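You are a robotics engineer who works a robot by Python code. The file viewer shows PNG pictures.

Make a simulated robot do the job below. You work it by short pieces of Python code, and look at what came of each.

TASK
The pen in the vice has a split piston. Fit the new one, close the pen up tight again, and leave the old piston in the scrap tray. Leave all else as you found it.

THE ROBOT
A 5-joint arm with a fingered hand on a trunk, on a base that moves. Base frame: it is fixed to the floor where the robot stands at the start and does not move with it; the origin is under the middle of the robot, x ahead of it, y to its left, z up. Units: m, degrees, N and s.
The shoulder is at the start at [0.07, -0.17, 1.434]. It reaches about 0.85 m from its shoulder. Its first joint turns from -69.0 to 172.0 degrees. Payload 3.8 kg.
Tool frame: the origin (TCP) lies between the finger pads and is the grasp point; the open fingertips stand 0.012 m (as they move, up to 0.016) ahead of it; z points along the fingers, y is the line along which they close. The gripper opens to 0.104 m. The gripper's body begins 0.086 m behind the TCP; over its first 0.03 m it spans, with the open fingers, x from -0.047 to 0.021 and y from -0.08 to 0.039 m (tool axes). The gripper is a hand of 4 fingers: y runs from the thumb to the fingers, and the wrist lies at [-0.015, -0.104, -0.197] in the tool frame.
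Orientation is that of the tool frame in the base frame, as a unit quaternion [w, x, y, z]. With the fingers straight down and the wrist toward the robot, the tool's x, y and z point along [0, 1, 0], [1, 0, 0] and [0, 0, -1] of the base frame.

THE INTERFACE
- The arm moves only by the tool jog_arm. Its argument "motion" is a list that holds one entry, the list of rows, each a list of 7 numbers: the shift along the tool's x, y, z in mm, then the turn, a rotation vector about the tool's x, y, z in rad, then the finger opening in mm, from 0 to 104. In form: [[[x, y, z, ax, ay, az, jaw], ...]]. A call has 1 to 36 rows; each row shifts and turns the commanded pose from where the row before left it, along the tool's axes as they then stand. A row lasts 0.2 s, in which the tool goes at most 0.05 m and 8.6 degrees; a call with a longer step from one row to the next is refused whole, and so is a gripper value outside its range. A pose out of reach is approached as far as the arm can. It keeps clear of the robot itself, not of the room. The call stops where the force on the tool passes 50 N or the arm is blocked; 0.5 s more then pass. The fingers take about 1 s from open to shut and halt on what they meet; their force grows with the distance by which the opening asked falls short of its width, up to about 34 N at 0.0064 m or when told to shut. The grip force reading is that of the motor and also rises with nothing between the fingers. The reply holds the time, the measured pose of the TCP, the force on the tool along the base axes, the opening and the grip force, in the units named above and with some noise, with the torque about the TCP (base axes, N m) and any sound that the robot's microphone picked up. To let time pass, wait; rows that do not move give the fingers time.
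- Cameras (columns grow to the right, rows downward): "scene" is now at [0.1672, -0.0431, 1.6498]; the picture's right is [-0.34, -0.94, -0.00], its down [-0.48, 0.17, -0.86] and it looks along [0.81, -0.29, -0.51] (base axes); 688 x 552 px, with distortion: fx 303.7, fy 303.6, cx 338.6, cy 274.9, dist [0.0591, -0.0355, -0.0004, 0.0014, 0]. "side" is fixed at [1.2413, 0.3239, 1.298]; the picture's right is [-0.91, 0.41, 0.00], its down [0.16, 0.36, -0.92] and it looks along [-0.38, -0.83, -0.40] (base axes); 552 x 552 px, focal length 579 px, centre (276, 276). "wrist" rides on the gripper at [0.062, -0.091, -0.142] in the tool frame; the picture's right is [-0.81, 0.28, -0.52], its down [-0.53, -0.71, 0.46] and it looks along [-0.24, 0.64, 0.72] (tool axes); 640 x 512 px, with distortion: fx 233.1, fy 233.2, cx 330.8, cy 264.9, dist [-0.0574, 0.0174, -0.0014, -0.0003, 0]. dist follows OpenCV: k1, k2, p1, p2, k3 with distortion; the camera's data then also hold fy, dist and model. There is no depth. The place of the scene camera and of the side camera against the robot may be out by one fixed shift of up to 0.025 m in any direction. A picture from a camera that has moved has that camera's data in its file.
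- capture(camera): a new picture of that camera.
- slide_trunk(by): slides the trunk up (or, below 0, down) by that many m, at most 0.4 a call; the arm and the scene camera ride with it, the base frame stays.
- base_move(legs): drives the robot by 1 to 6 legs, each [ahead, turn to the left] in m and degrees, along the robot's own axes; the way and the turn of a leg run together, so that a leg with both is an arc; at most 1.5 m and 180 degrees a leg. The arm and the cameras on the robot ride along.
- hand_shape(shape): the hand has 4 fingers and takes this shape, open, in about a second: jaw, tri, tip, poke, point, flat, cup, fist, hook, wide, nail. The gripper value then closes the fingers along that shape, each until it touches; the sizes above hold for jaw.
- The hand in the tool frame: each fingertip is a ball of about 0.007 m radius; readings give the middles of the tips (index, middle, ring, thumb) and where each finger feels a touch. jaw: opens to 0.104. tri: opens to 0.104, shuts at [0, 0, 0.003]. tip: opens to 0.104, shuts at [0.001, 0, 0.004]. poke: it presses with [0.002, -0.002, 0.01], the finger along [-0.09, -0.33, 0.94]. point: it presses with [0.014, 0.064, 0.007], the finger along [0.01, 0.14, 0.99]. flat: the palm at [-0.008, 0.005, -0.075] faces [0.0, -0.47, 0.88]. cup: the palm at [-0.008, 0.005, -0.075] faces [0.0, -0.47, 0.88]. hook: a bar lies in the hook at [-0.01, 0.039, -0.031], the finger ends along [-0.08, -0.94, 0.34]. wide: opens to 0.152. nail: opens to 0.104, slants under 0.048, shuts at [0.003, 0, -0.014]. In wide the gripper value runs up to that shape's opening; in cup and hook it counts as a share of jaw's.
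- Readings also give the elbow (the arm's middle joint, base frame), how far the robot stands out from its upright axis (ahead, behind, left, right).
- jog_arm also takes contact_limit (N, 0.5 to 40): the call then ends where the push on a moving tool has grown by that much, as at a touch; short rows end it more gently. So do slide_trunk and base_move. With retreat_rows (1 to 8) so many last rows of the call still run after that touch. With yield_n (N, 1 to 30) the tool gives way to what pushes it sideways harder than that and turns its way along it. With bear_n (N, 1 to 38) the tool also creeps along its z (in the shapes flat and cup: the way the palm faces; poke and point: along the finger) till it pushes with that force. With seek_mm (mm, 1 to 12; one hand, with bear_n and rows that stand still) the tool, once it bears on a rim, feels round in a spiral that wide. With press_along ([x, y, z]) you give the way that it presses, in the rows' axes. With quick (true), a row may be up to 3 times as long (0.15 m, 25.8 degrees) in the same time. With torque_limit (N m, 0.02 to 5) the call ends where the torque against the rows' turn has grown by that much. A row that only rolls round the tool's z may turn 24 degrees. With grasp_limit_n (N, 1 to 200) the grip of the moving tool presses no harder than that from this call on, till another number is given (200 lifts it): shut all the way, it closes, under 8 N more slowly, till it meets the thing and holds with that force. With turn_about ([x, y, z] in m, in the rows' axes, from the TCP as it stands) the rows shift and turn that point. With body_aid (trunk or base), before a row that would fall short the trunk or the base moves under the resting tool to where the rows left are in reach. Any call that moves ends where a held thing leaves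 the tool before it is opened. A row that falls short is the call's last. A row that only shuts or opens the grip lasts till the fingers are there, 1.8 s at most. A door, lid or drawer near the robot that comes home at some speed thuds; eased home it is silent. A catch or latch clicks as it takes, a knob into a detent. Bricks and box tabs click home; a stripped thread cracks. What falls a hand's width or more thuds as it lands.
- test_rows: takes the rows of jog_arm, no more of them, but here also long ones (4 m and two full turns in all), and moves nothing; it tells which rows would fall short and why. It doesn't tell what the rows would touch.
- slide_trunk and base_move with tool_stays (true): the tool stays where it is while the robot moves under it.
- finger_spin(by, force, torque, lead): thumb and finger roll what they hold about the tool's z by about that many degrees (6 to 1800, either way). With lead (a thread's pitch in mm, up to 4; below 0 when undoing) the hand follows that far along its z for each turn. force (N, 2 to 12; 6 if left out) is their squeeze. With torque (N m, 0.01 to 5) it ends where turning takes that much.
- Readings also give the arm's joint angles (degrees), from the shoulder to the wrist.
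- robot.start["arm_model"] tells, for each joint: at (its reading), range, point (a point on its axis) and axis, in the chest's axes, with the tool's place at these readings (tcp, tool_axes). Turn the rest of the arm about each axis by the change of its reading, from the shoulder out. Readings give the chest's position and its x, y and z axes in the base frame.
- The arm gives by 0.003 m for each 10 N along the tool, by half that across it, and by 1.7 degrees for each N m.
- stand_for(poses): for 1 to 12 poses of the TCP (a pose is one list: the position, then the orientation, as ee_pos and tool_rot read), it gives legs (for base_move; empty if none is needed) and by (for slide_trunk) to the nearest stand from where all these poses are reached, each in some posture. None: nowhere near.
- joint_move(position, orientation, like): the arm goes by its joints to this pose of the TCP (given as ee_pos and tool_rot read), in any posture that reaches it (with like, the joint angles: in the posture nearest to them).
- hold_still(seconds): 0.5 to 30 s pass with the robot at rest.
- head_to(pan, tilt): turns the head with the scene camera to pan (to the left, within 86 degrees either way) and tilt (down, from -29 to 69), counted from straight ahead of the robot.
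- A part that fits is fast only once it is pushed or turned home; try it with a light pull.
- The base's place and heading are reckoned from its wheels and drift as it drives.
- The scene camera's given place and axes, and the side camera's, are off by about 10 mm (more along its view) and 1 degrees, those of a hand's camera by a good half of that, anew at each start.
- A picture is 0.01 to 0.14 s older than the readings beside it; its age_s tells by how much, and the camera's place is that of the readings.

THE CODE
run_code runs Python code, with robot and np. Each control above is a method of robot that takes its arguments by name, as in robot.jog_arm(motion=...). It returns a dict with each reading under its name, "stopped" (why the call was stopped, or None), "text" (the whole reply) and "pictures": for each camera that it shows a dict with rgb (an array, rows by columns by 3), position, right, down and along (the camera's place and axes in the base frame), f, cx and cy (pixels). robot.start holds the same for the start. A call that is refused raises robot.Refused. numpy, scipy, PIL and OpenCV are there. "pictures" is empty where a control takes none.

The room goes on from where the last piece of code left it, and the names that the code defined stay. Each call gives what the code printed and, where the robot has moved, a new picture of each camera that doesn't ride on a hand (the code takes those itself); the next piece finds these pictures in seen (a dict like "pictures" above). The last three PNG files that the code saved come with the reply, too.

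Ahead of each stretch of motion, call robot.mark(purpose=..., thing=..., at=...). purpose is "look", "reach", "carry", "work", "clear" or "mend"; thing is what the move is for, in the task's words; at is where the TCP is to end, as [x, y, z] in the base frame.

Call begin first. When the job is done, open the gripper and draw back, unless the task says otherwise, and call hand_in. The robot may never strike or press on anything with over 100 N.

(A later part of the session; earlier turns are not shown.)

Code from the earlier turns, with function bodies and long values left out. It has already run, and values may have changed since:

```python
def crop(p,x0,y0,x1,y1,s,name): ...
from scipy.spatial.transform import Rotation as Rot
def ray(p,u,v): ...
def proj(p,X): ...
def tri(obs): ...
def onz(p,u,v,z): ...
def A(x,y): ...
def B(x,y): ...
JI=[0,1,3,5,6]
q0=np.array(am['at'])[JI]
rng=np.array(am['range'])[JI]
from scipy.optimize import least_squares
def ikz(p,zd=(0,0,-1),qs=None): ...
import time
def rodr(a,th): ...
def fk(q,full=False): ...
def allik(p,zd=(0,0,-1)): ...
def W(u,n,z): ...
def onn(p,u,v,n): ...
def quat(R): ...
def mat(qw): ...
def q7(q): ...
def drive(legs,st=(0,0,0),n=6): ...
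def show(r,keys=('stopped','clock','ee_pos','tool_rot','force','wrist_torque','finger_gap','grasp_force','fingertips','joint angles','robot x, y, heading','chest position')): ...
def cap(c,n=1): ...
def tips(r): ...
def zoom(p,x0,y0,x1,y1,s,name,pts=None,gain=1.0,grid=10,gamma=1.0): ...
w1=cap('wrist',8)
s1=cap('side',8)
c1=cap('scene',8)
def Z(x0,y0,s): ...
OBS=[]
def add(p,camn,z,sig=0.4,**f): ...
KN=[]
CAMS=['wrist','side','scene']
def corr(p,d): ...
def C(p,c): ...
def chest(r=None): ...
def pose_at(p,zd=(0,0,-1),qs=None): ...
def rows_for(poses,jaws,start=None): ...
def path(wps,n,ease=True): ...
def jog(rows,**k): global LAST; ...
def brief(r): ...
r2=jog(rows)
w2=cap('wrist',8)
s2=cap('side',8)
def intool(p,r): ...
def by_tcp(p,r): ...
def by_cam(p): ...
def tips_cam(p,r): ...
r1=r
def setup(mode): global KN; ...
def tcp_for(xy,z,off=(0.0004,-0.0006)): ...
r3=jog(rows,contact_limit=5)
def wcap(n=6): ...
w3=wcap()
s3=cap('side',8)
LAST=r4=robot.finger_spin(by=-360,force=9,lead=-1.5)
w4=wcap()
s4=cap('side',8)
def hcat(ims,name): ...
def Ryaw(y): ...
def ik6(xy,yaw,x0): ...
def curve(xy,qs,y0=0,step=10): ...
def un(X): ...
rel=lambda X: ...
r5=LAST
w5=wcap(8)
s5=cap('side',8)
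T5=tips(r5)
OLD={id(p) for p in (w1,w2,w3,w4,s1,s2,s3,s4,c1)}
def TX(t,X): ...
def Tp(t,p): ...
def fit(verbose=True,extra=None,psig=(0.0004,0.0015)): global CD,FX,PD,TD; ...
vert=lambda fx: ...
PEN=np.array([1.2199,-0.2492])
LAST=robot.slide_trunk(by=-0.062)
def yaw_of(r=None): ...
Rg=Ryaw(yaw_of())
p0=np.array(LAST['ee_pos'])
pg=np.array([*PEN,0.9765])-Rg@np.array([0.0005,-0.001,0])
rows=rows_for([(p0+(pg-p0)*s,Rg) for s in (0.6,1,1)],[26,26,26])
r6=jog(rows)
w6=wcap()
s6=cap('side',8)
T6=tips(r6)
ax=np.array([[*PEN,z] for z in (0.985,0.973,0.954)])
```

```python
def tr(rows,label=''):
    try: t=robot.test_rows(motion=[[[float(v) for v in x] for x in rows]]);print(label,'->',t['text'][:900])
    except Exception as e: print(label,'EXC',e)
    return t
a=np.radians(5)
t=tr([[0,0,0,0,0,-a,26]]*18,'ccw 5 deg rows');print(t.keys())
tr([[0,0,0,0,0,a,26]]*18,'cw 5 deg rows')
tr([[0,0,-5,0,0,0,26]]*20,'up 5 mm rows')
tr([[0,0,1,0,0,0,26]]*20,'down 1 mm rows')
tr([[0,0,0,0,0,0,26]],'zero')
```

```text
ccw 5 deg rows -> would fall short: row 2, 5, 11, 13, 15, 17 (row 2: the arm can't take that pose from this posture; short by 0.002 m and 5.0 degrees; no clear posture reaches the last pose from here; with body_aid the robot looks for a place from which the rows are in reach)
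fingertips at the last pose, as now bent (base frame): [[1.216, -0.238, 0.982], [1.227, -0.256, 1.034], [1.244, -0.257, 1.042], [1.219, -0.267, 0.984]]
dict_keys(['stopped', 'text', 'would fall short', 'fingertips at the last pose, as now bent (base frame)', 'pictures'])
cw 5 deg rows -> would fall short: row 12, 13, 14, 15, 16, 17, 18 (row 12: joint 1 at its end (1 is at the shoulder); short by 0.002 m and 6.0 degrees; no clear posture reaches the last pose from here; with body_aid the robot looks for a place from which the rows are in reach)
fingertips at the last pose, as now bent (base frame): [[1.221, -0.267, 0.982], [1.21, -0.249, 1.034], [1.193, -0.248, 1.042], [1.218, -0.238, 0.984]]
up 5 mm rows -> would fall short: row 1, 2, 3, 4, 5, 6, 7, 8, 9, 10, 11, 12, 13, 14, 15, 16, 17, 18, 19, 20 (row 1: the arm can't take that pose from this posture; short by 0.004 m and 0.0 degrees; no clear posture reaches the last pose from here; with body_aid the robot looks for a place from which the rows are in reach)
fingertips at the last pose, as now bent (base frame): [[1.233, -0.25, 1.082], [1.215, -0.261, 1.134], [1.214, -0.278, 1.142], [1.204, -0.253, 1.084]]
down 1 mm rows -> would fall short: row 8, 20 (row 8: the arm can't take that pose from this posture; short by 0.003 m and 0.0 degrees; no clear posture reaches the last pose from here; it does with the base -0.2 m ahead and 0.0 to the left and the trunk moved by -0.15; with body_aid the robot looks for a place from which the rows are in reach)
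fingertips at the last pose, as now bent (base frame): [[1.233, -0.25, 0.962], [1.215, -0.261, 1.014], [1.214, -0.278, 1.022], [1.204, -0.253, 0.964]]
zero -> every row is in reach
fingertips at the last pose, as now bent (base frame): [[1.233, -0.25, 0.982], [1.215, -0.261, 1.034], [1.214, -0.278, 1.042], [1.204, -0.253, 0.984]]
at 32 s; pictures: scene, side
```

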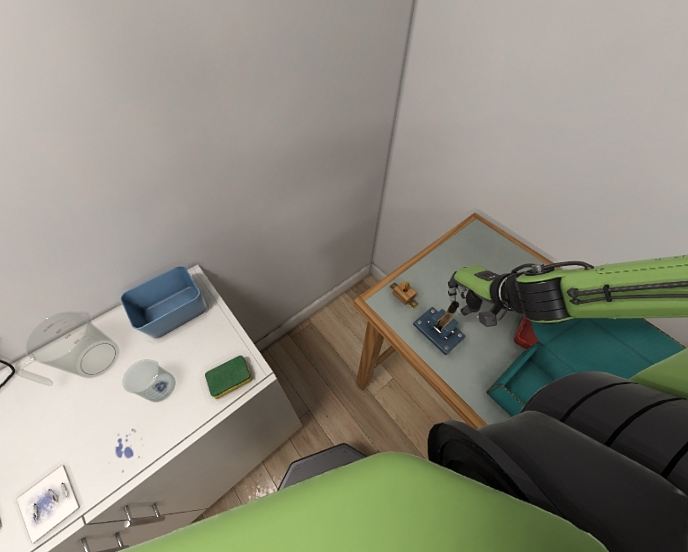

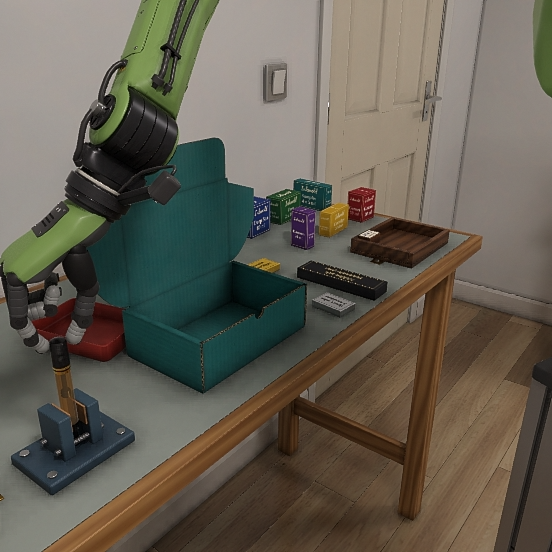

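```python
def q5(r): return np.array(r['joint angles'])[JI]
DATA=[robot.start,r1,r2,r3,r4,r5,r6]
for rr in DATA:
    cp,cR=chest(rr);P,R=fk(q5(rr))
    print(q5(rr),(np.array(rr['ee_pos'])-(cR@P+cp))*1000,np.degrees(Rot.from_matrix(mat(rr['tool_rot'])@(cR@R).T).as_rotvec()).round(2))
GP=np.array([0.0005,-0.001,0.0035])
def iklean(prel,yaw,qs,gp=GP,wl=(1,1)):
    def f(q):
        P,R=fk(q);y=np.degrees(np.arctan2(R[1,1],R[0,1]))
        return np.r_[(P+R@gp-prel)*1000*10,(y-yaw)*10,np.degrees(R[2,0])*wl[0],np.degrees(R[2,1])*wl[1]]
    s=least_squares(f,np.clip(qs,rng[:,0]+.01,rng[:,1]-.01),bounds=(rng[:,0],rng[:,1]))
    P,R=fk(s.x);return s.x,np.abs(s.fun[:4]).max()/10,np.degrees(R[2,:2])
cp,cR=chest()
xy=(cR.T@(np.array([*PEN,1.05])-cp))[:2];print(xy)
for z in (-0.43,-0.422,-0.415):
    print('z',z);qq=q5(r6)
    for yw in list(range(0,-41,-10))+list(range(10,121,10)):
        if yw==10: qq=q5(r6)
        qq,e,l=iklean(np.r_[xy,z-0.0035],yw,qq);print('  ',yw,qq.round(1),round(e,2),l.round(2))
```

```text
[-53.  102.9 100.5 -10.5 102.9] [1.9155 0.8481 0.6557] [-0.01 -0.    0.  ]
[   6.5   12.8  129.3 -100.9   21.5] [-1.1756 -1.5348 -0.3925] [ 0.05 -0.06  0.07]
[  5.1   4.2 115.1 -83.5   7.1] [-1.7589 -1.5399 -0.2105] [0.   0.03 0.13]
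[  2.9   3.8 108.6 -74.8   7.1] [-2.0384 -0.9294 -0.0426] [-0.14  0.02 -0.05]
[  3.    4.  108.6 -74.8   7.2] [-2.7459 -0.5967 -0.4066] [-0.08  0.01  0.04]
[-53.2  92.7 117.8 -27.7  92.7] [ 1.095   0.0963 -0.2171] [-0.07 -0.05 -0.03]
[-53.2  92.9 117.6 -27.7  92.9] [-0.6812  1.0561 -0.2828] [ 0.09 -0.04  0.09]
[ 0.3608 -0.3856]
z -0.43
   0 [-50.   85.5 116.2 -24.2  87. ] 0.02 [2.42 3.14]
   -10 [-46.5  77.6 119.1 -33.1  87.1] 0.02 [3.47 5.61]
   -20 [-40.7  66.2 122.6 -45.9  81.3] 0.01 [2.3  8.08]
   -30 [-32.3  53.6 125.2 -62.4  72. ] 0.01 [-1.05  8.13]
   -40 [-25.6  46.1 125.5 -75.2  69.4] 0.01 [-2.05  5.92]
   10 [-52.2  91.  113.6 -16.8  83.6] 0.01 [0.8  1.15]
   20 [-53.4  94.2 110.6  -8.6  78.1] 0.01 [-0.01  0.39]
   30 [-52.8  92.9 108.3  -1.6  67.8] 0.05 [-2.49  2.4 ]
   40 [-52.6  92.2 107.4   2.4  56.8] 0.09 [-7.19  3.38]
   50 [-53.2  93.  107.3   4.6  46.4] 0.16 [-12.49   2.29]
   60 [-62.4 115.3 103.3  10.2  58.8] 0.07 [ -3.96 -10.29]
   70 [-64.1 118.4 100.9  16.   52.3] 0.06 [ -3.47 -10.8 ]
   80 [-65.9 121.6  98.1  22.1  46. ] 0.04 [ -2.57 -10.8 ]
   90 [-66.  120.9  97.5  25.1  34.1] 0.06 [-6.4  -9.49]
   100 [-66.  119.4  96.9  27.9  21.2] 0.07 [-11.53  -8.66]
   110 [-66.  117.4  96.3  30.5   7. ] 0.13 [-17.75  -9.02]
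   120 [-66.  114.8  95.9  32.2  -8.7] 0.22 [-24.65 -11.51]
z -0.422
   0 [-53.2  93.9 118.8 -29.7  93.3] 0.01 [-1.04 -0.1 ]
   -10 [-56.5 100.1 119.2 -33.  109.9] 0.02 [ 2.38 -2.73]
   -20 [-63.3 112.5 122.  -44.2 129.6] 0.01 [-0.64 -3.8 ]
   -30 [-66.  115.7 123.4 -50.3 143. ] 0.01 [ 1.78 -2.37]
   -40 [-66.  114.  123.5 -50.8 153.3] 0.05 [ 7.95 -3.12]
   10 [-53.6  95.5 118.4 -27.   84.1] 0.04 [-5.59 -1.04]
   20 [-54.1  97.2 118.1 -24.4  74.9] 0.07 [-9.88 -2.61]
   30 [-54.8  98.9 117.9 -22.2  65.5] 0.11 [-13.93  -4.77]
   40 [-55.6 100.5 118.  -20.5  55.7] 0.15 [-17.74  -7.54]
   50 [-56.5 102.1 118.3 -19.5  45.4] 0.17 [-21.21 -11.04]
   60 [-57.6 103.7 118.8 -19.3  34.7] 0.18 [-24.07 -15.34]
   70 [-58.9 105.5 119.6 -20.   23.8] 0.18 [-25.92 -20.43]
   80 [-60.5 107.5 120.6 -21.5  13.1] 0.17 [-26.36 -26.01]
   90 [-62.2 109.7 121.5 -23.7   2.9] 0.14 [-25.24 -31.58]
   100 [-63.9 111.7 122.4 -26.4  -6.4] 0.12 [-22.81 -36.53]
   110 [-65.5 113.5 123.2 -29.  -14.8] 0.1 [-19.59 -40.52]
   120 [-66.  112.6 123.4 -29.8 -25.2] 0.08 [-17.03 -43.2 ]
z -0.415
   0 [-53.   94.7 121.8 -35.7  91.8] 0.02 [-4.88  0.26]
   -10 [-54.   96.  122.  -38.1 104. ] 0.0 [-0.1   0.05]
   -20 [-60.4 107.9 123.3 -45.1 124.9] 0.01 [ 0.08 -2.12]
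   -30 [-66.  116.4 125.5 -55.  142.6] 0.0 [ 0.02 -0.17]
   -40 [-66.  114.7 125.5 -55.5 152.9] 0.04 [ 6.53 -0.69]
   10 [-53.1  95.6 121.6 -33.3  81.7] 0.05 [-9.65 -0.97]
   20 [-53.5  97.  121.4 -31.   72. ] 0.07 [-14.1   -3.02]
   30 [-54.2  98.6 121.3 -29.   62.3] 0.1 [-18.14  -5.8 ]
   40 [-55.1 100.3 121.4 -27.3  52.4] 0.12 [-21.7   -9.27]
   50 [-56.1 102.  121.6 -26.2  42.2] 0.14 [-24.62 -13.44]
   60 [-57.4 103.9 122.  -25.8  31.6] 0.15 [-26.67 -18.28]
   70 [-58.8 105.9 122.6 -26.2  21.1] 0.15 [-27.56 -23.64]
   80 [-60.5 108.  123.3 -27.4  10.7] 0.14 [-27.05 -29.18]
   90 [-62.2 110.1 124.  -29.2   0.9] 0.12 [-25.18 -34.42]
   100 [-63.8 112.  124.7 -31.3  -8.1] 0.1 [-22.29 -38.91]
   110 [-65.3 113.5 125.3 -33.5 -16.1] 0.09 [-18.85 -42.45]
   120 [-66.  113.3 125.5 -34.5 -25.2] 0.07 [-15.82 -44.89]
at 32 s; pictures: none, as the robot has not moved
```

```python
def feat(q,gp=GP):
    P,R=fk(q);return np.r_[(P+R@gp)*1000,np.degrees(np.arctan2(R[1,1],R[0,1])),np.degrees(R[2,0]),np.degrees(R[2,1])]
def jac(q):
    return np.stack([(feat(q+e*0.01)-feat(q-e*0.01))/0.02 for e in np.eye(5)],1)
def normal(q):
    u,s,vt=np.linalg.svd(jac(q));n=u[:,-1];return n/n[2]
t=time.time()
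for k,v in curve(xy,q0,10,10).items(): print(k,round(v[1],4),normal(v[0]).round(2))
res=[]
for x in np.arange(0.33,0.43,0.01):
    for y in np.arange(-0.45,-0.27,0.02):
        c=curve(np.array((x,y)),q0,20,5)
        ks=[k for k in c if (c[k][0]>rng[:,0]+1.5).all() and (c[k][0]<rng[:,1]-1.5).all()]
        if len(ks)<4: continue
        zz=np.array([c[k][1] for k in ks])*1000;sens=np.array([np.linalg.norm(normal(c[k][0])[4:]*[1,0.6]) for k in ks])
        row=[round(x,2),round(y,2)]
        for lim in (2,4):
            best=(0,)
            for z in np.arange(zz.min()-5,zz.max()+5,0.5):
                ok=np.abs(zz-z)/sens<lim;i=0
                while i<len(ks):
                    if ok[i]:
                        j=i
                        while j+1<len(ks) and ok[j+1] and ks[j+1]-ks[j]==5: j+=1
                        if ks[j]-ks[i]>best[0]: best=(ks[j]-ks[i],ks[i],ks[j],round(float(z),1))
                        i=j
                    i+=1
            row.append(best)
        res.append(row)
for r_ in res: print(float(r_[0]),float(r_[1]),r_[2:])
print(time.time()-t)
```

```text
-30 -0.4137 [ 0.27 -0.19  1.   -2.32 -3.44 -6.13]
-20 -0.4073 [-0.33 -0.53  1.    0.43  1.03 -3.21]
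-10 -0.4154 [-0.62 -0.57  1.    0.95  1.91 -0.84]
0 -0.4241 [-0.72 -0.5   1.    0.7   1.47  0.32]
10 -0.4293 [-0.73 -0.41  1.    0.31  0.73  0.63]
20 -0.4306 [-0.73 -0.33  1.   -0.05  0.01  0.5 ]
30 -0.4286 [-0.73 -0.25  1.   -0.34 -0.62  0.14]
40 -0.4241 [-0.74 -0.19  1.   -0.55 -1.12 -0.35]
50 -0.4179 [-0.76 -0.13  1.   -0.68 -1.51 -0.95]
60 -0.4108 [-0.8  -0.09  1.   -0.71 -1.75 -1.62]
70 -0.4039 [-0.84 -0.06  1.   -0.63 -1.84 -2.34]
80 -0.3984 [-0.89 -0.05  1.   -0.43 -1.73 -3.08]
90 -0.3955 [-0.93 -0.06  1.   -0.09 -1.4  -3.77]
0.33 -0.45 [(30, -15, 15, -468.1), (40, -20, 20, -468.1)]
0.33 -0.43 [(30, -10, 20, -464.0), (40, -15, 25, -464.0)]
0.33 -0.41 [(25, -5, 20, -459.7), (45, -15, 30, -457.2)]
0.33 -0.39 [(25, 0, 25, -453.3), (45, -10, 35, -451.8)]
0.33 -0.37 [(25, 5, 30, -445.9), (45, -5, 40, -444.4)]
0.33 -0.35 [(20, 15, 35, -437.9), (40, 5, 45, -437.4)]
0.33 -0.33 [(20, 20, 40, -428.8), (40, 10, 50, -428.3)]
0.33 -0.31 [(25, 25, 50, -417.8), (40, 20, 60, -417.3)]
0.33 -0.29 [(30, 75, 105, -396.4), (40, 25, 65, -405.9)]
0.34 -0.45 [(25, -10, 15, -461.3), (35, -15, 20, -461.3)]
0.34 -0.43 [(25, -5, 20, -456.9), (40, -15, 25, -455.9)]
0.34 -0.41 [(25, 0, 25, -451.8), (40, -10, 30, -451.8)]
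0.34 -0.39 [(20, 5, 25, -446.6), (40, -5, 35, -445.6)]
0.34 -0.37 [(20, 10, 30, -439.3), (40, 0, 40, -438.8)]
0.34 -0.35 [(20, 15, 35, -431.0), (35, 10, 45, -430.5)]
0.34 -0.33 [(25, 70, 95, -406.6), (35, 15, 50, -421.6)]
0.34 -0.31 [(25, 75, 100, -398.5), (40, 60, 100, -402.5)]
0.34 -0.29 [(30, 80, 110, -387.6), (45, 65, 110, -392.1)]
0.35 -0.45 [(20, -5, 15, -453.8), (35, -15, 20, -453.8)]
0.35 -0.43 [(25, -5, 20, -449.8), (35, -10, 25, -449.8)]
0.35 -0.41 [(20, 0, 20, -445.4), (35, -5, 30, -444.9)]
0.35 -0.39 [(20, 5, 25, -439.3), (35, 0, 35, -438.8)]
0.35 -0.37 [(20, 10, 30, -432.2), (35, 5, 40, -431.7)]
0.35 -0.35 [(25, 70, 95, -404.4), (35, 10, 45, -423.9)]
0.35 -0.33 [(25, 75, 100, -398.1), (40, 60, 100, -402.6)]
0.35 -0.31 [(30, 75, 105, -389.5), (40, 65, 105, -394.0)]
0.35 -0.29 [(35, 80, 115, -378.4), (50, 65, 115, -382.9)]
0.36 -0.45 [(20, -5, 15, -446.2), (35, -15, 20, -445.7)]
0.36 -0.43 [(15, 0, 15, -443.4), (35, -10, 25, -442.4)]
0.36 -0.41 [(15, 5, 20, -438.5), (35, -5, 30, -437.5)]
0.36 -0.39 [(20, 70, 90, -401.5), (35, 0, 35, -431.5)]
0.36 -0.37 [(25, 70, 95, -399.5), (35, 60, 95, -404.5)]
0.36 -0.35 [(30, 70, 100, -395.3), (40, 60, 100, -400.3)]
0.36 -0.33 [(30, 75, 105, -389.0), (45, 60, 105, -394.0)]
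0.36 -0.31 [(35, 75, 110, -380.3), (45, 65, 110, -385.3)]
0.36 -0.29 [(35, 80, 115, -368.1), (45, 70, 115, -373.1)]
0.37 -0.45 [(15, -5, 10, -439.7), (30, -10, 20, -438.7)]
0.37 -0.43 [(15, 0, 15, -436.0), (35, -10, 25, -435.0)]
0.37 -0.41 [(20, 70, 90, -392.1), (35, -5, 30, -430.1)]
0.37 -0.39 [(20, 70, 90, -392.2), (30, 0, 30, -424.7)]
0.37 -0.37 [(25, 70, 95, -390.2), (35, 60, 95, -395.7)]
0.37 -0.35 [(25, 75, 100, -385.5), (40, 60, 100, -391.0)]
0.37 -0.33 [(35, 75, 110, -379.2), (45, 65, 110, -384.7)]
0.37 -0.31 [(40, 75, 115, -369.9), (50, 65, 115, -375.4)]
0.37 -0.29 [(35, 80, 115, -357.0), (45, 70, 115, -362.5)]
0.38 -0.45 [(20, -30, -10, -428.2), (30, -15, 15, -431.7)]
0.38 -0.43 [(20, 70, 90, -380.5), (30, -10, 20, -428.0)]
0.38 -0.41 [(25, 70, 95, -382.6), (35, 60, 95, -388.6)]
0.38 -0.39 [(25, 70, 95, -382.3), (35, 60, 95, -388.3)]
0.38 -0.37 [(25, 75, 100, -379.8), (40, 60, 100, -385.8)]
0.38 -0.35 [(30, 75, 105, -375.6), (45, 60, 105, -381.1)]
0.38 -0.33 [(35, 75, 110, -368.7), (45, 65, 110, -374.2)]
0.38 -0.31 [(35, 80, 115, -358.3), (50, 65, 115, -364.3)]
0.38 -0.29 [(35, 80, 115, -344.6), (45, 70, 115, -351.1)]
0.39 -0.45 [(25, -30, -5, -423.6), (30, -30, 0, -425.6)]
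0.39 -0.43 [(25, 70, 95, -369.5), (45, -25, 20, -421.0)]
0.39 -0.41 [(25, 70, 95, -371.7), (35, 60, 95, -378.7)]
0.39 -0.39 [(25, -25, 0, -404.8), (40, 60, 100, -378.3)]
0.39 -0.37 [(30, 75, 105, -369.3), (45, 60, 105, -375.8)]
0.39 -0.35 [(35, 75, 110, -364.6), (45, 65, 110, -370.6)]
0.39 -0.33 [(40, 75, 115, -357.0), (50, 65, 115, -363.5)]
0.39 -0.31 [(35, 80, 115, -345.9), (45, 70, 115, -352.4)]
0.39 -0.29 [(30, 85, 115, -330.7), (45, 70, 115, -338.2)]
0.4 -0.45 [(30, -25, 5, -417.3), (40, -25, 15, -417.3)]
0.4 -0.43 [(35, -25, 10, -413.3), (45, -25, 20, -413.3)]
0.4 -0.41 [(30, -25, 5, -407.3), (50, -25, 25, -408.3)]
0.4 -0.39 [(30, 75, 105, -359.8), (50, -20, 30, -402.3)]
0.4 -0.37 [(30, 75, 105, -357.6), (55, -20, 35, -395.6)]
0.4 -0.35 [(35, 75, 110, -352.6), (60, -20, 40, -387.1)]
0.4 -0.33 [(35, 80, 115, -344.1), (60, -15, 45, -377.1)]
0.4 -0.31 [(35, 80, 115, -332.7), (65, -15, 50, -365.7)]
0.4 -0.29 [(30, -10, 20, -349.0), (60, -10, 50, -353.0)]
0.41 -0.45 [(25, -20, 5, -410.3), (40, -25, 15, -409.3)]
0.41 -0.43 [(30, -20, 10, -406.3), (45, -25, 20, -405.8)]
0.41 -0.41 [(35, -20, 15, -401.1), (50, -25, 25, -400.6)]
0.41 -0.39 [(40, -20, 20, -395.3), (50, -20, 30, -394.8)]
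0.41 -0.37 [(45, -20, 25, -387.7), (55, -20, 35, -387.2)]
0.41 -0.35 [(45, -15, 30, -378.8), (60, -20, 40, -378.8)]
0.41 -0.33 [(50, -15, 35, -368.9), (60, -15, 45, -368.4)]
0.41 -0.31 [(50, -10, 40, -357.5), (65, -15, 50, -356.5)]
0.41 -0.29 [(45, -5, 40, -344.7), (60, -10, 50, -343.7)]
0.42 -0.45 [(25, 75, 100, -325.6), (40, 60, 100, -335.6)]
0.42 -0.43 [(25, -15, 10, -398.7), (45, -25, 20, -397.7)]
0.42 -0.41 [(30, -15, 15, -393.6), (45, -20, 25, -392.6)]
0.42 -0.39 [(35, -15, 20, -387.4), (50, -20, 30, -386.4)]
0.42 -0.37 [(40, 75, 115, -330.7), (55, -20, 35, -379.2)]
0.42 -0.35 [(40, -10, 30, -371.3), (55, -15, 40, -370.3)]
0.42 -0.33 [(40, -10, 30, -361.7), (55, -15, 40, -361.2)]
0.42 -0.31 [(40, -5, 35, -350.0), (55, -15, 40, -350.0)]
0.42 -0.29 [(40, 0, 40, -335.4), (55, -10, 45, -335.4)]
44.01314163208008
at 32 s; pictures: none, as the robot has not moved
```

```python
def stroke(prel,yaws,qs,wl=(1,1.5),gp=GP):
    # joint path: grip point fixed, yaw given, least lean, smooth joints
    n=len(yaws)
    def f(x):
        Q=x.reshape(n,5);out=[]
        for q,y in zip(Q,yaws):
            F=feat(q,gp);out+=[*((F[:3]-prel*1000)*10),(F[3]-y)*5,F[4]*wl[0],F[5]*wl[1]]
        return np.r_[out,0.4*np.diff(Q,2,axis=0).ravel()]
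    from scipy.sparse import lil_matrix
    S=lil_matrix((6*n+5*(n-2),5*n),dtype=int)
    for i in range(n): S[6*i:6*i+6,5*i:5*i+5]=1
    for i in range(n-2): S[6*n+5*i:6*n+5*i+5,5*i:5*i+15]=1
    lo=np.tile(rng[:,0]+1,n);hi=np.tile(rng[:,1]-1,n)
    s=least_squares(f,np.clip(np.ravel(qs),lo+.01,hi-.01),bounds=(lo,hi),max_nfev=40)
    Q=s.x.reshape(n,5);F=np.array([feat(q,gp) for q in Q]);F[:,:3]-=prel*1000
    return Q,F
def seedq(xy,yaws):
    c=curve(np.array(xy),q0,20,5);ks=np.array(list(c));Q=np.array([c[k][0] for k in ks])
    return np.stack([np.interp(yaws,ks,Q[:,i]) for i in range(5)],1),c
BLK=FX['ptop'].copy();TRAY=W(0.80,1.03,0.9)
B0=np.array([0.8188,0.0944,0])
t=time.time()
for h in (0,-2.5,-5):
    Rz=Rot.from_euler('z',h,degrees=True).as_matrix();rl=lambda X:(Rz.T@(np.array(X)-B0))[:2]
    xy=rl([*PEN,0]);yaws=np.arange(-20,56,7.5);qs,c=seedq(xy,yaws)
    print('h',h,xy,' '.join(f'{k}:{v[1]:.4f}' for k,v in c.items() if k%10==0))
    z0=np.mean([c[k][1] for k in (0,10,20,30)])
    for dz in (0,0.002):
        Q,F=stroke(np.r_[xy,z0+dz-0.0035],yaws,qs);print('  z',round(z0+dz,4),'leanY',F[:,4].round(1),'leanX',F[:,5].round(1),'perr',np.abs(F[:,:3]).max().round(2))
    for nm,X in (('blk',BLK),('tray',TRAY)):
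        c=curve(rl(X),np.array([-45,130,105,0,110.]),30,10);print('  ',nm,rl(X),' '.join(f'{k}:{v[1]:.3f}({v[0][1]:.0f})' for k,v in c.items()))
print(time.time()-t)
```

```text
h 0 [ 0.4011 -0.3436] -20:-0.3923 -10:-0.3765 0:-0.3766 10:-0.3805 20:-0.3833 30:-0.3832 40:-0.3800 50:-0.3743 60:-0.3666 70:-0.3579 80:-0.3497 90:-0.3437 100:-0.3418 110:-0.3465
  z -0.3809 leanY [ 1.1  0.2  0.2  0.6  0.2 -1.2 -2.9 -0.3 -1.9 -3.8 -5.4] leanX [ 1.1 -0.5 -1.5 -1.4 -0.5  0.5  1.4  1.5 -0.7 -2.4 -3.8] perr 0.19
  z -0.3789 leanY [ 1.4  0.4  0.3  0.2 -0.9 -3.1 -5.5  2.5  0.3 -2.4 -4.7] leanX [ 1.4 -0.2 -0.9 -0.7  0.1  0.9  1.5  2.3 -0.  -1.4 -2.6] perr 0.24
   blk [ 0.5231 -0.291 ] 0:-0.310(147) 10:-0.273(142) 20:-0.244(139) 30:-0.215(138) 40:-0.174(138)
   tray [ 0.3738 -0.6221] -40:-0.437(104) -30:-0.428(98) -20:-0.422(95) -10:-0.414(94) 0:-0.402(94) 10:-0.385(96) 20:-0.364(98) 30:-0.338(100) 40:-0.308(103) 50:-0.271(107) 60:-0.224(110)
h -2.5 [ 0.4157 -0.3258] -10:-0.3677 0:-0.3605 10:-0.3612 20:-0.3629 30:-0.3625 40:-0.3592 50:-0.3530 60:-0.3444 70:-0.3342 80:-0.3238 90:-0.3151 100:-0.3107 110:-0.3136
  z -0.3618 leanY [ 3.4  1.3  0.3  0.1  0.2  0.1 -0.2 -1.  -2.4 -4.  -5.4] leanX [ 2.7  1.3  0.1 -0.5 -0.4  0.1  0.3 -0.6 -2.3 -3.8 -5.2] perr 0.08
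  z -0.3598 leanY [ 3.6  1.5  0.3 -0.1 -0.4 -1.1 -1.7 -0.6 -1.8 -3.4 -5. ] leanX [ 3.   1.7  0.6  0.1  0.3  1.   2.   1.8 -0.5 -2.4 -3.9] perr 0.1
   blk [ 0.5353 -0.2679] 20:-0.207(145) 30:-0.158(144)
   tray [ 0.4006 -0.6052] -30:-0.419(104) -20:-0.410(100) -10:-0.401(98) 0:-0.390(98) 10:-0.374(99) 20:-0.353(101) 30:-0.328(103) 40:-0.297(106) 50:-0.260(109) 60:-0.210(113)
h -5 [ 0.4295 -0.3073] -10:-0.3632 0:-0.3463 10:-0.3422 20:-0.3415 30:-0.3400 40:-0.3360 50:-0.3287 60:-0.3183 70:-0.3056 80:-0.2914 90:-0.2779 100:-0.2682 110:-0.2675
  z -0.3425 leanY [ 6.   3.1  1.1  0.2  0.1  0.1 -0.2 -1.3 -2.8 -4.3 -5.6] leanX [ 3.9  2.8  1.6  0.5 -0.3 -0.7 -1.5 -2.9 -4.5 -6.1 -7.6] perr 0.09
  z -0.3405 leanY [ 6.1  3.2  1.2  0.2 -0.1 -0.  -0.2 -1.  -2.5 -4.2 -5.6] leanX [ 4.2  3.2  2.   1.   0.4  0.2 -0.3 -1.6 -3.3 -5.  -6.5] perr 0.08
   blk [ 0.5464 -0.2443] 
   tray [ 0.4266 -0.5872] -30:-0.411(110) -20:-0.399(105) -10:-0.389(103) 0:-0.377(102) 10:-0.361(103) 20:-0.341(104) 30:-0.316(106) 40:-0.284(109) 50:-0.245(112) 60:-0.189(116)
13.948196172714233
at 32 s; pictures: none, as the robot has not moved
```

```python
def qrows(Q,jaws,qstart):
    P,R=fk(qstart)
    return rows_for([fk(q) for q in Q],jaws,start=(P,R))
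def check(rows):
    a=np.array(rows);assert np.linalg.norm(a[:,:3],axis=1).max()<50 and np.degrees(np.linalg.norm(a[:,3:6],axis=1)).max()<8.6,(np.degrees(np.linalg.norm(a[:,3:6],axis=1)).max())
    t=robot.test_rows(motion=[rows])['text'].split('\n')[0];print(t);return t.startswith('every')
QC=q5(LAST)
Rz0=np.eye(3);xyP=(np.array([*PEN,0])-B0)[:2];ZP=-0.381
YAWS=np.linspace(-17,47,10);qs,c=seedq(xyP,YAWS)
QS,FS=stroke(np.r_[xyP,ZP-0.0035],YAWS,qs,wl=(1,1.3))
print(np.c_[QS,FS].round(1))
# lift along the reachable surface to the stroke's start
F0=feat(QC);n=6;t=np.arange(1,n+1)/n;t=0.3*t+0.7*t*t*(3-2*t)
Q=[QC+(QS[0]-QC)*s for s in t]
for q in Q: print((feat(q)-F0).round(1))
rows=qrows([QC]+Q,[50]*4+[40,34,30],QC);check(rows)
```

```text
[[-60.2 123.1 127.5 -49.4 137.5  -0.    0.   -0.  -17.    0.3   0.5]
 [-57.7 119.4 125.8 -42.4 127.5  -0.   -0.    0.   -9.9  -0.   -1. ]
 [-55.3 115.3 123.9 -35.4 117.8  -0.   -0.    0.   -2.8   0.3  -1.6]
 [-53.2 111.5 122.  -28.8 108.3  -0.   -0.    0.    4.3   0.6  -1.3]
 [-51.6 108.3 120.4 -23.1  99.3  -0.   -0.    0.   11.4   0.1  -0.3]
 [-50.5 106.  119.1 -18.4  90.7  -0.   -0.    0.   18.5  -1.3   0.7]
 [-49.8 104.7 117.6 -13.6  83.1   0.2   0.1  -0.2  25.6  -2.8   1.6]
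 [-50.2 106.  113.4  -3.3  80.    0.1   0.1  -0.1  32.8  -0.6   1.5]
 [-51.7 110.3 111.8   0.7  77.   -0.   -0.    0.   39.9  -1.9  -0.8]
 [-52.9 113.8 110.4   4.1  73.2  -0.   -0.    0.   46.9  -3.1  -2.9]]
[ 4.2  1.9  5.3 -1.9 -0.1 -0.6]
[11.9  6.8 14.3 -5.2 -0.3 -1.2]
[21.4 15.2 24.5 -9.1 -0.5 -1.3]
[ 30.8  26.4  34.  -12.7  -0.4  -0.7]
[ 38.3  37.6  41.3 -15.5   0.    0.1]
[ 42.4  44.7  45.2 -16.9   0.4   0.7]
every row is in reach
at 32 s; pictures: scene, side
```

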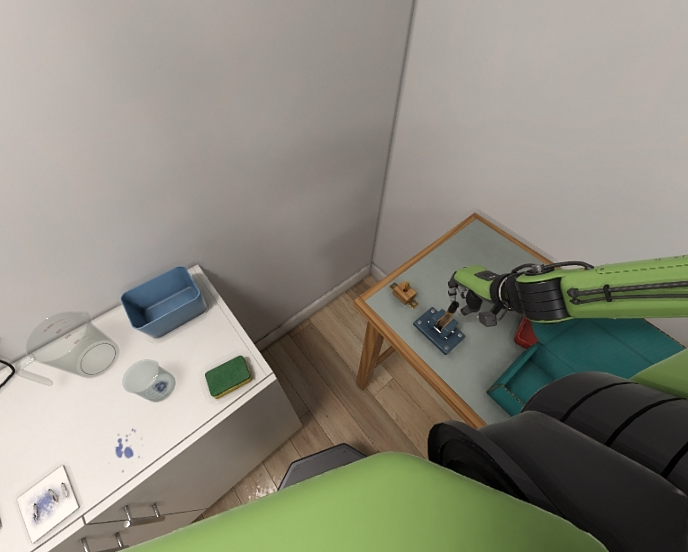

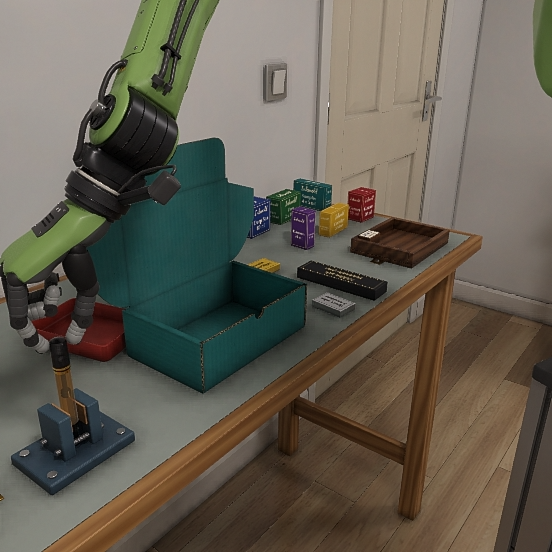

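```python
robot.mark(purpose='mend',thing="pen's end cap",at=[1.2205,-0.2494,1.03])
r=jog(rows);brief(r)
if not r['stopped'] and r['ee_pos'][2]>1.022:
    QC=QS[0].copy()
    d=np.array(r['ee_pos'])[:2]-B0[:2];e=PEN-B0[:2]
    turn=np.degrees(np.arctan2(e[1],e[0])-np.arctan2(d[1],d[0]));print(turn,np.linalg.norm(d),np.linalg.norm(e))
    LAST=robot.base_move(legs=[[0,float(turn)]]);print(LAST['text'])
    r7=LAST;w7=wcap(8);s7=cap('side',8);T7=tips(r7)
    zoom(w7,200,210,380,420,6,'a.png',pts=proj(C(w7,'wrist'),np.r_[T7,[FX[k] for k in FX]]),gamma=0.8)
    zoom(s7,0,260,110,380,9,'b.png',pts=proj(C(s7,'side'),np.r_[T7,ax]),gamma=0.7)
```

```text
clock: 34.5
ee_pos: [1.2557, -0.204, 1.0316]
tool_rot: [0.0, 0.769, 0.639, 0.007]
force: [0.5, 0.3, -0.2]
wrist_torque: [-0.03, 0.02, -0.01]
finger_gap: 0.0286
grasp_force: 0.0
fingertips: [[0.0001, 0.0224, 0.0039], [-0.0091, -0.0035, -0.0461], [-0.025, -0.0068, -0.0549], [0.0006, -0.023, 0.0031]]
joint angles: [-59.9, 122.6, 0.0, 127.6, 0.0, -49.1, 137.1]
joints allow a turn about the tool's z of: [0.0, 0.0]
chest position: [0.8187, 0.0945, 1.4107]
z axis [ 0.0108  0.0089 -0.9999] yaw -10.55
-6.2519865852790915 0.5290786047460245 0.528149760958007
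clock: 35.6
ee_pos: [1.2221, -0.2481, 1.0297]
tool_rot: [0.0, 0.803, 0.595, 0.005]
force: [0.1, -0.6, -0.4]
wrist_torque: [0.0, 0.03, 0.01]
finger_gap: 0.0287
grasp_force: 0.1
shape: tip
fingertips: [[0.0001, 0.0224, 0.0039], [-0.0091, -0.0035, -0.0461], [-0.025, -0.0068, -0.0549], [0.0006, -0.023, 0.0031]]
joint angles: [-60.1, 123.1, 0.0, 127.4, 0.0, -49.0, 137.5]
elbow: [1.0622, -0.3573, 1.4768]
trunk travel left (down, up): [-0.864, 0.076]
robot x, y, heading: [0.8192, 0.0946, -0.3]
stands out: [0.45, 0.272, 0.309, 0.533]
chest position: [0.8206, 0.096, 1.4113]
chest axes: [[1.0, -0.0002, -0.0011], [0.0002, 1.0, -0.0007], [0.0011, 0.0007, 1.0]]
head pan, tilt: [-17.9, 55.0]
at 36 s; pictures: scene, side, a.png, b.png
```

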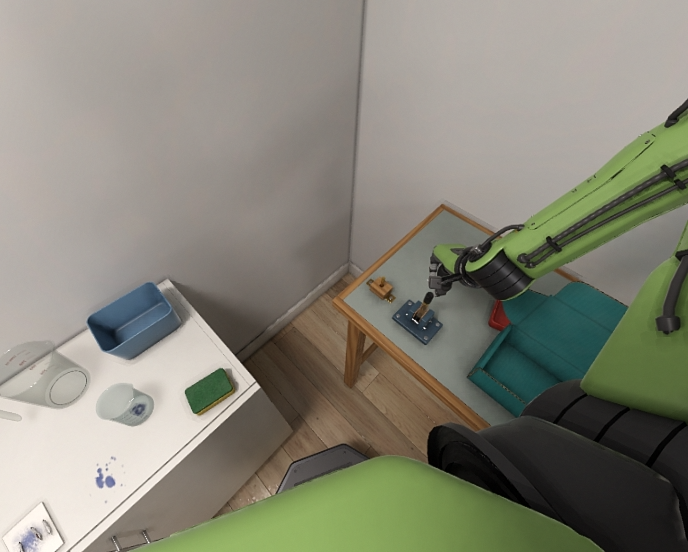

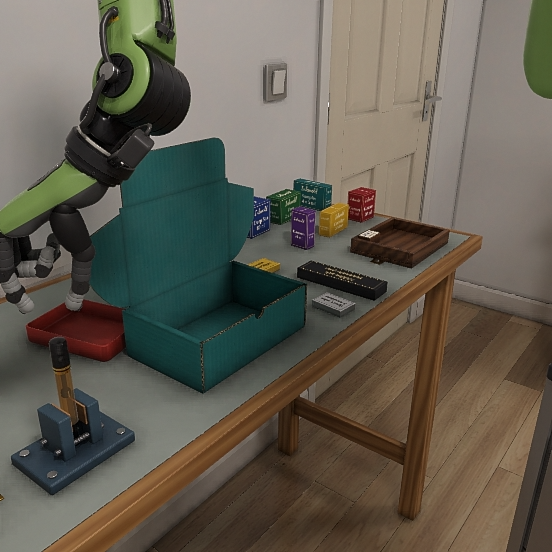

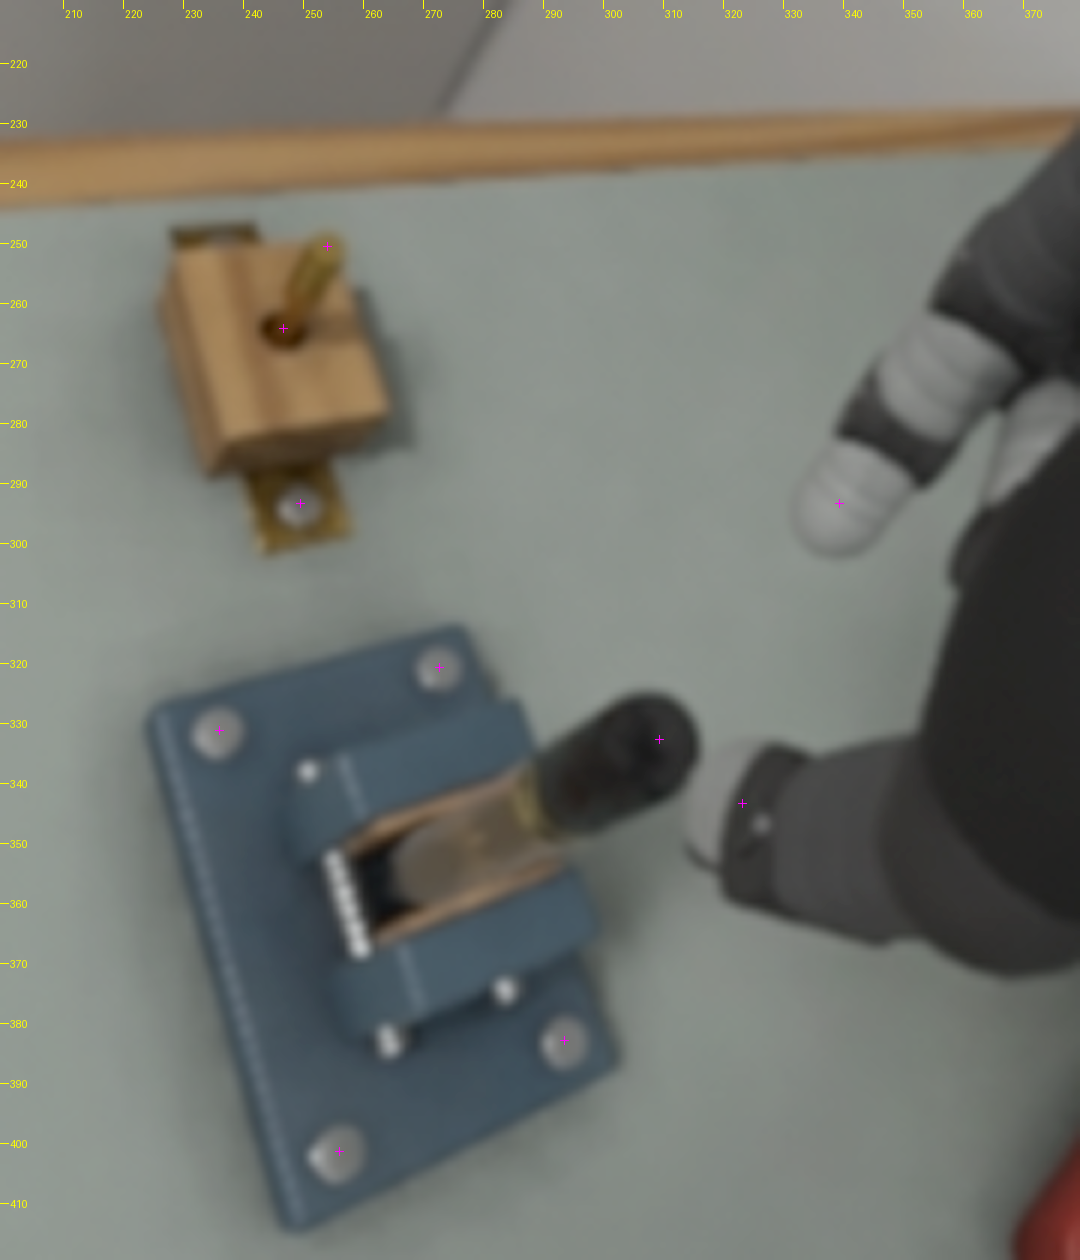

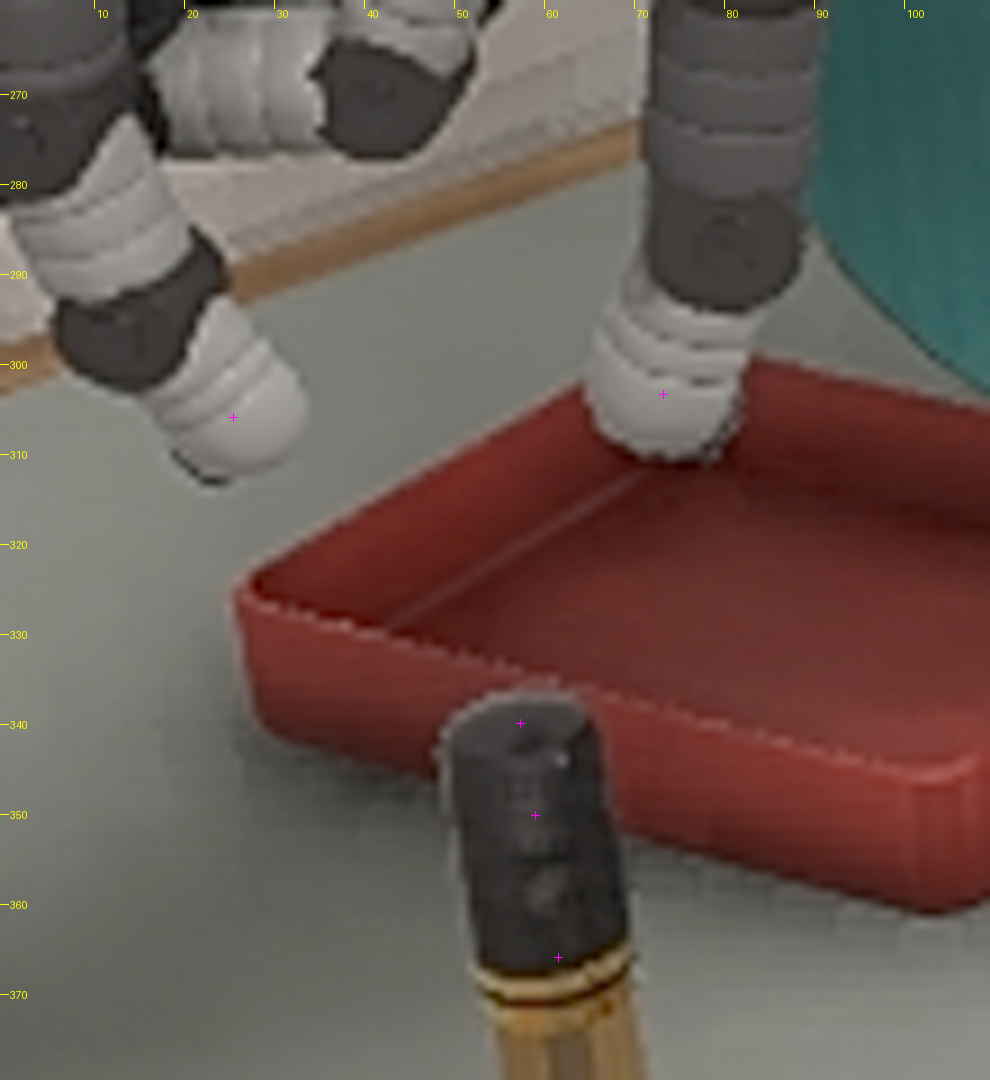

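```python
robot.mark(purpose='reach',thing="pen's end cap",at=[1.2208,-0.2495,0.976])
LAST=robot.slide_trunk(by=-0.0535);brief(LAST)
r8=LAST;w8=wcap(8);s8=cap('side',8);T8=tips(r8)
def intl(X,r=None):
    r=r or LAST;return mat(r['tool_rot']).T@(np.array(X)-np.array(r['ee_pos']))*1000
print('cap axis in tool',intl([*PEN,0.973]))
zoom(w8,240,240,380,410,7,'a.png',pts=proj(C(w8,'wrist'),np.r_[T8,ax,[FX[k] for k in FX]]),gamma=0.7)
zoom(s8,10,300,110,410,10,'b.png',pts=proj(C(s8,'side'),np.r_[T8,ax]),gamma=0.7)
Q=list(QS[1:])+list(QS[-2::-1]);check(qrows(Q,[28]*len(Q),QS[0]))
```

```text
clock: 36.9
ee_pos: [1.2208, -0.2486, 0.9766]
tool_rot: [-0.001, 0.803, 0.595, 0.004]
force: [0.5, 0.2, 0.3]
wrist_torque: [-0.02, -0.02, 0.01]
finger_gap: 0.0287
grasp_force: 0.1
fingertips: [[0.0001, 0.0224, 0.0039], [-0.0091, -0.0035, -0.0461], [-0.025, -0.0068, -0.0549], [0.0006, -0.023, 0.0031]]
joint angles: [-60.4, 123.4, 0.0, 127.3, 0.0, -49.0, 137.9]
chest position: [0.8199, 0.0947, 1.3592]
z axis [ 0.0052  0.0064 -1.    ] yaw -16.93
cap axis in tool [-0.8634 -0.6977  3.5913]
every row is in reach
at 37 s; pictures: scene, side, a.png, b.png
```

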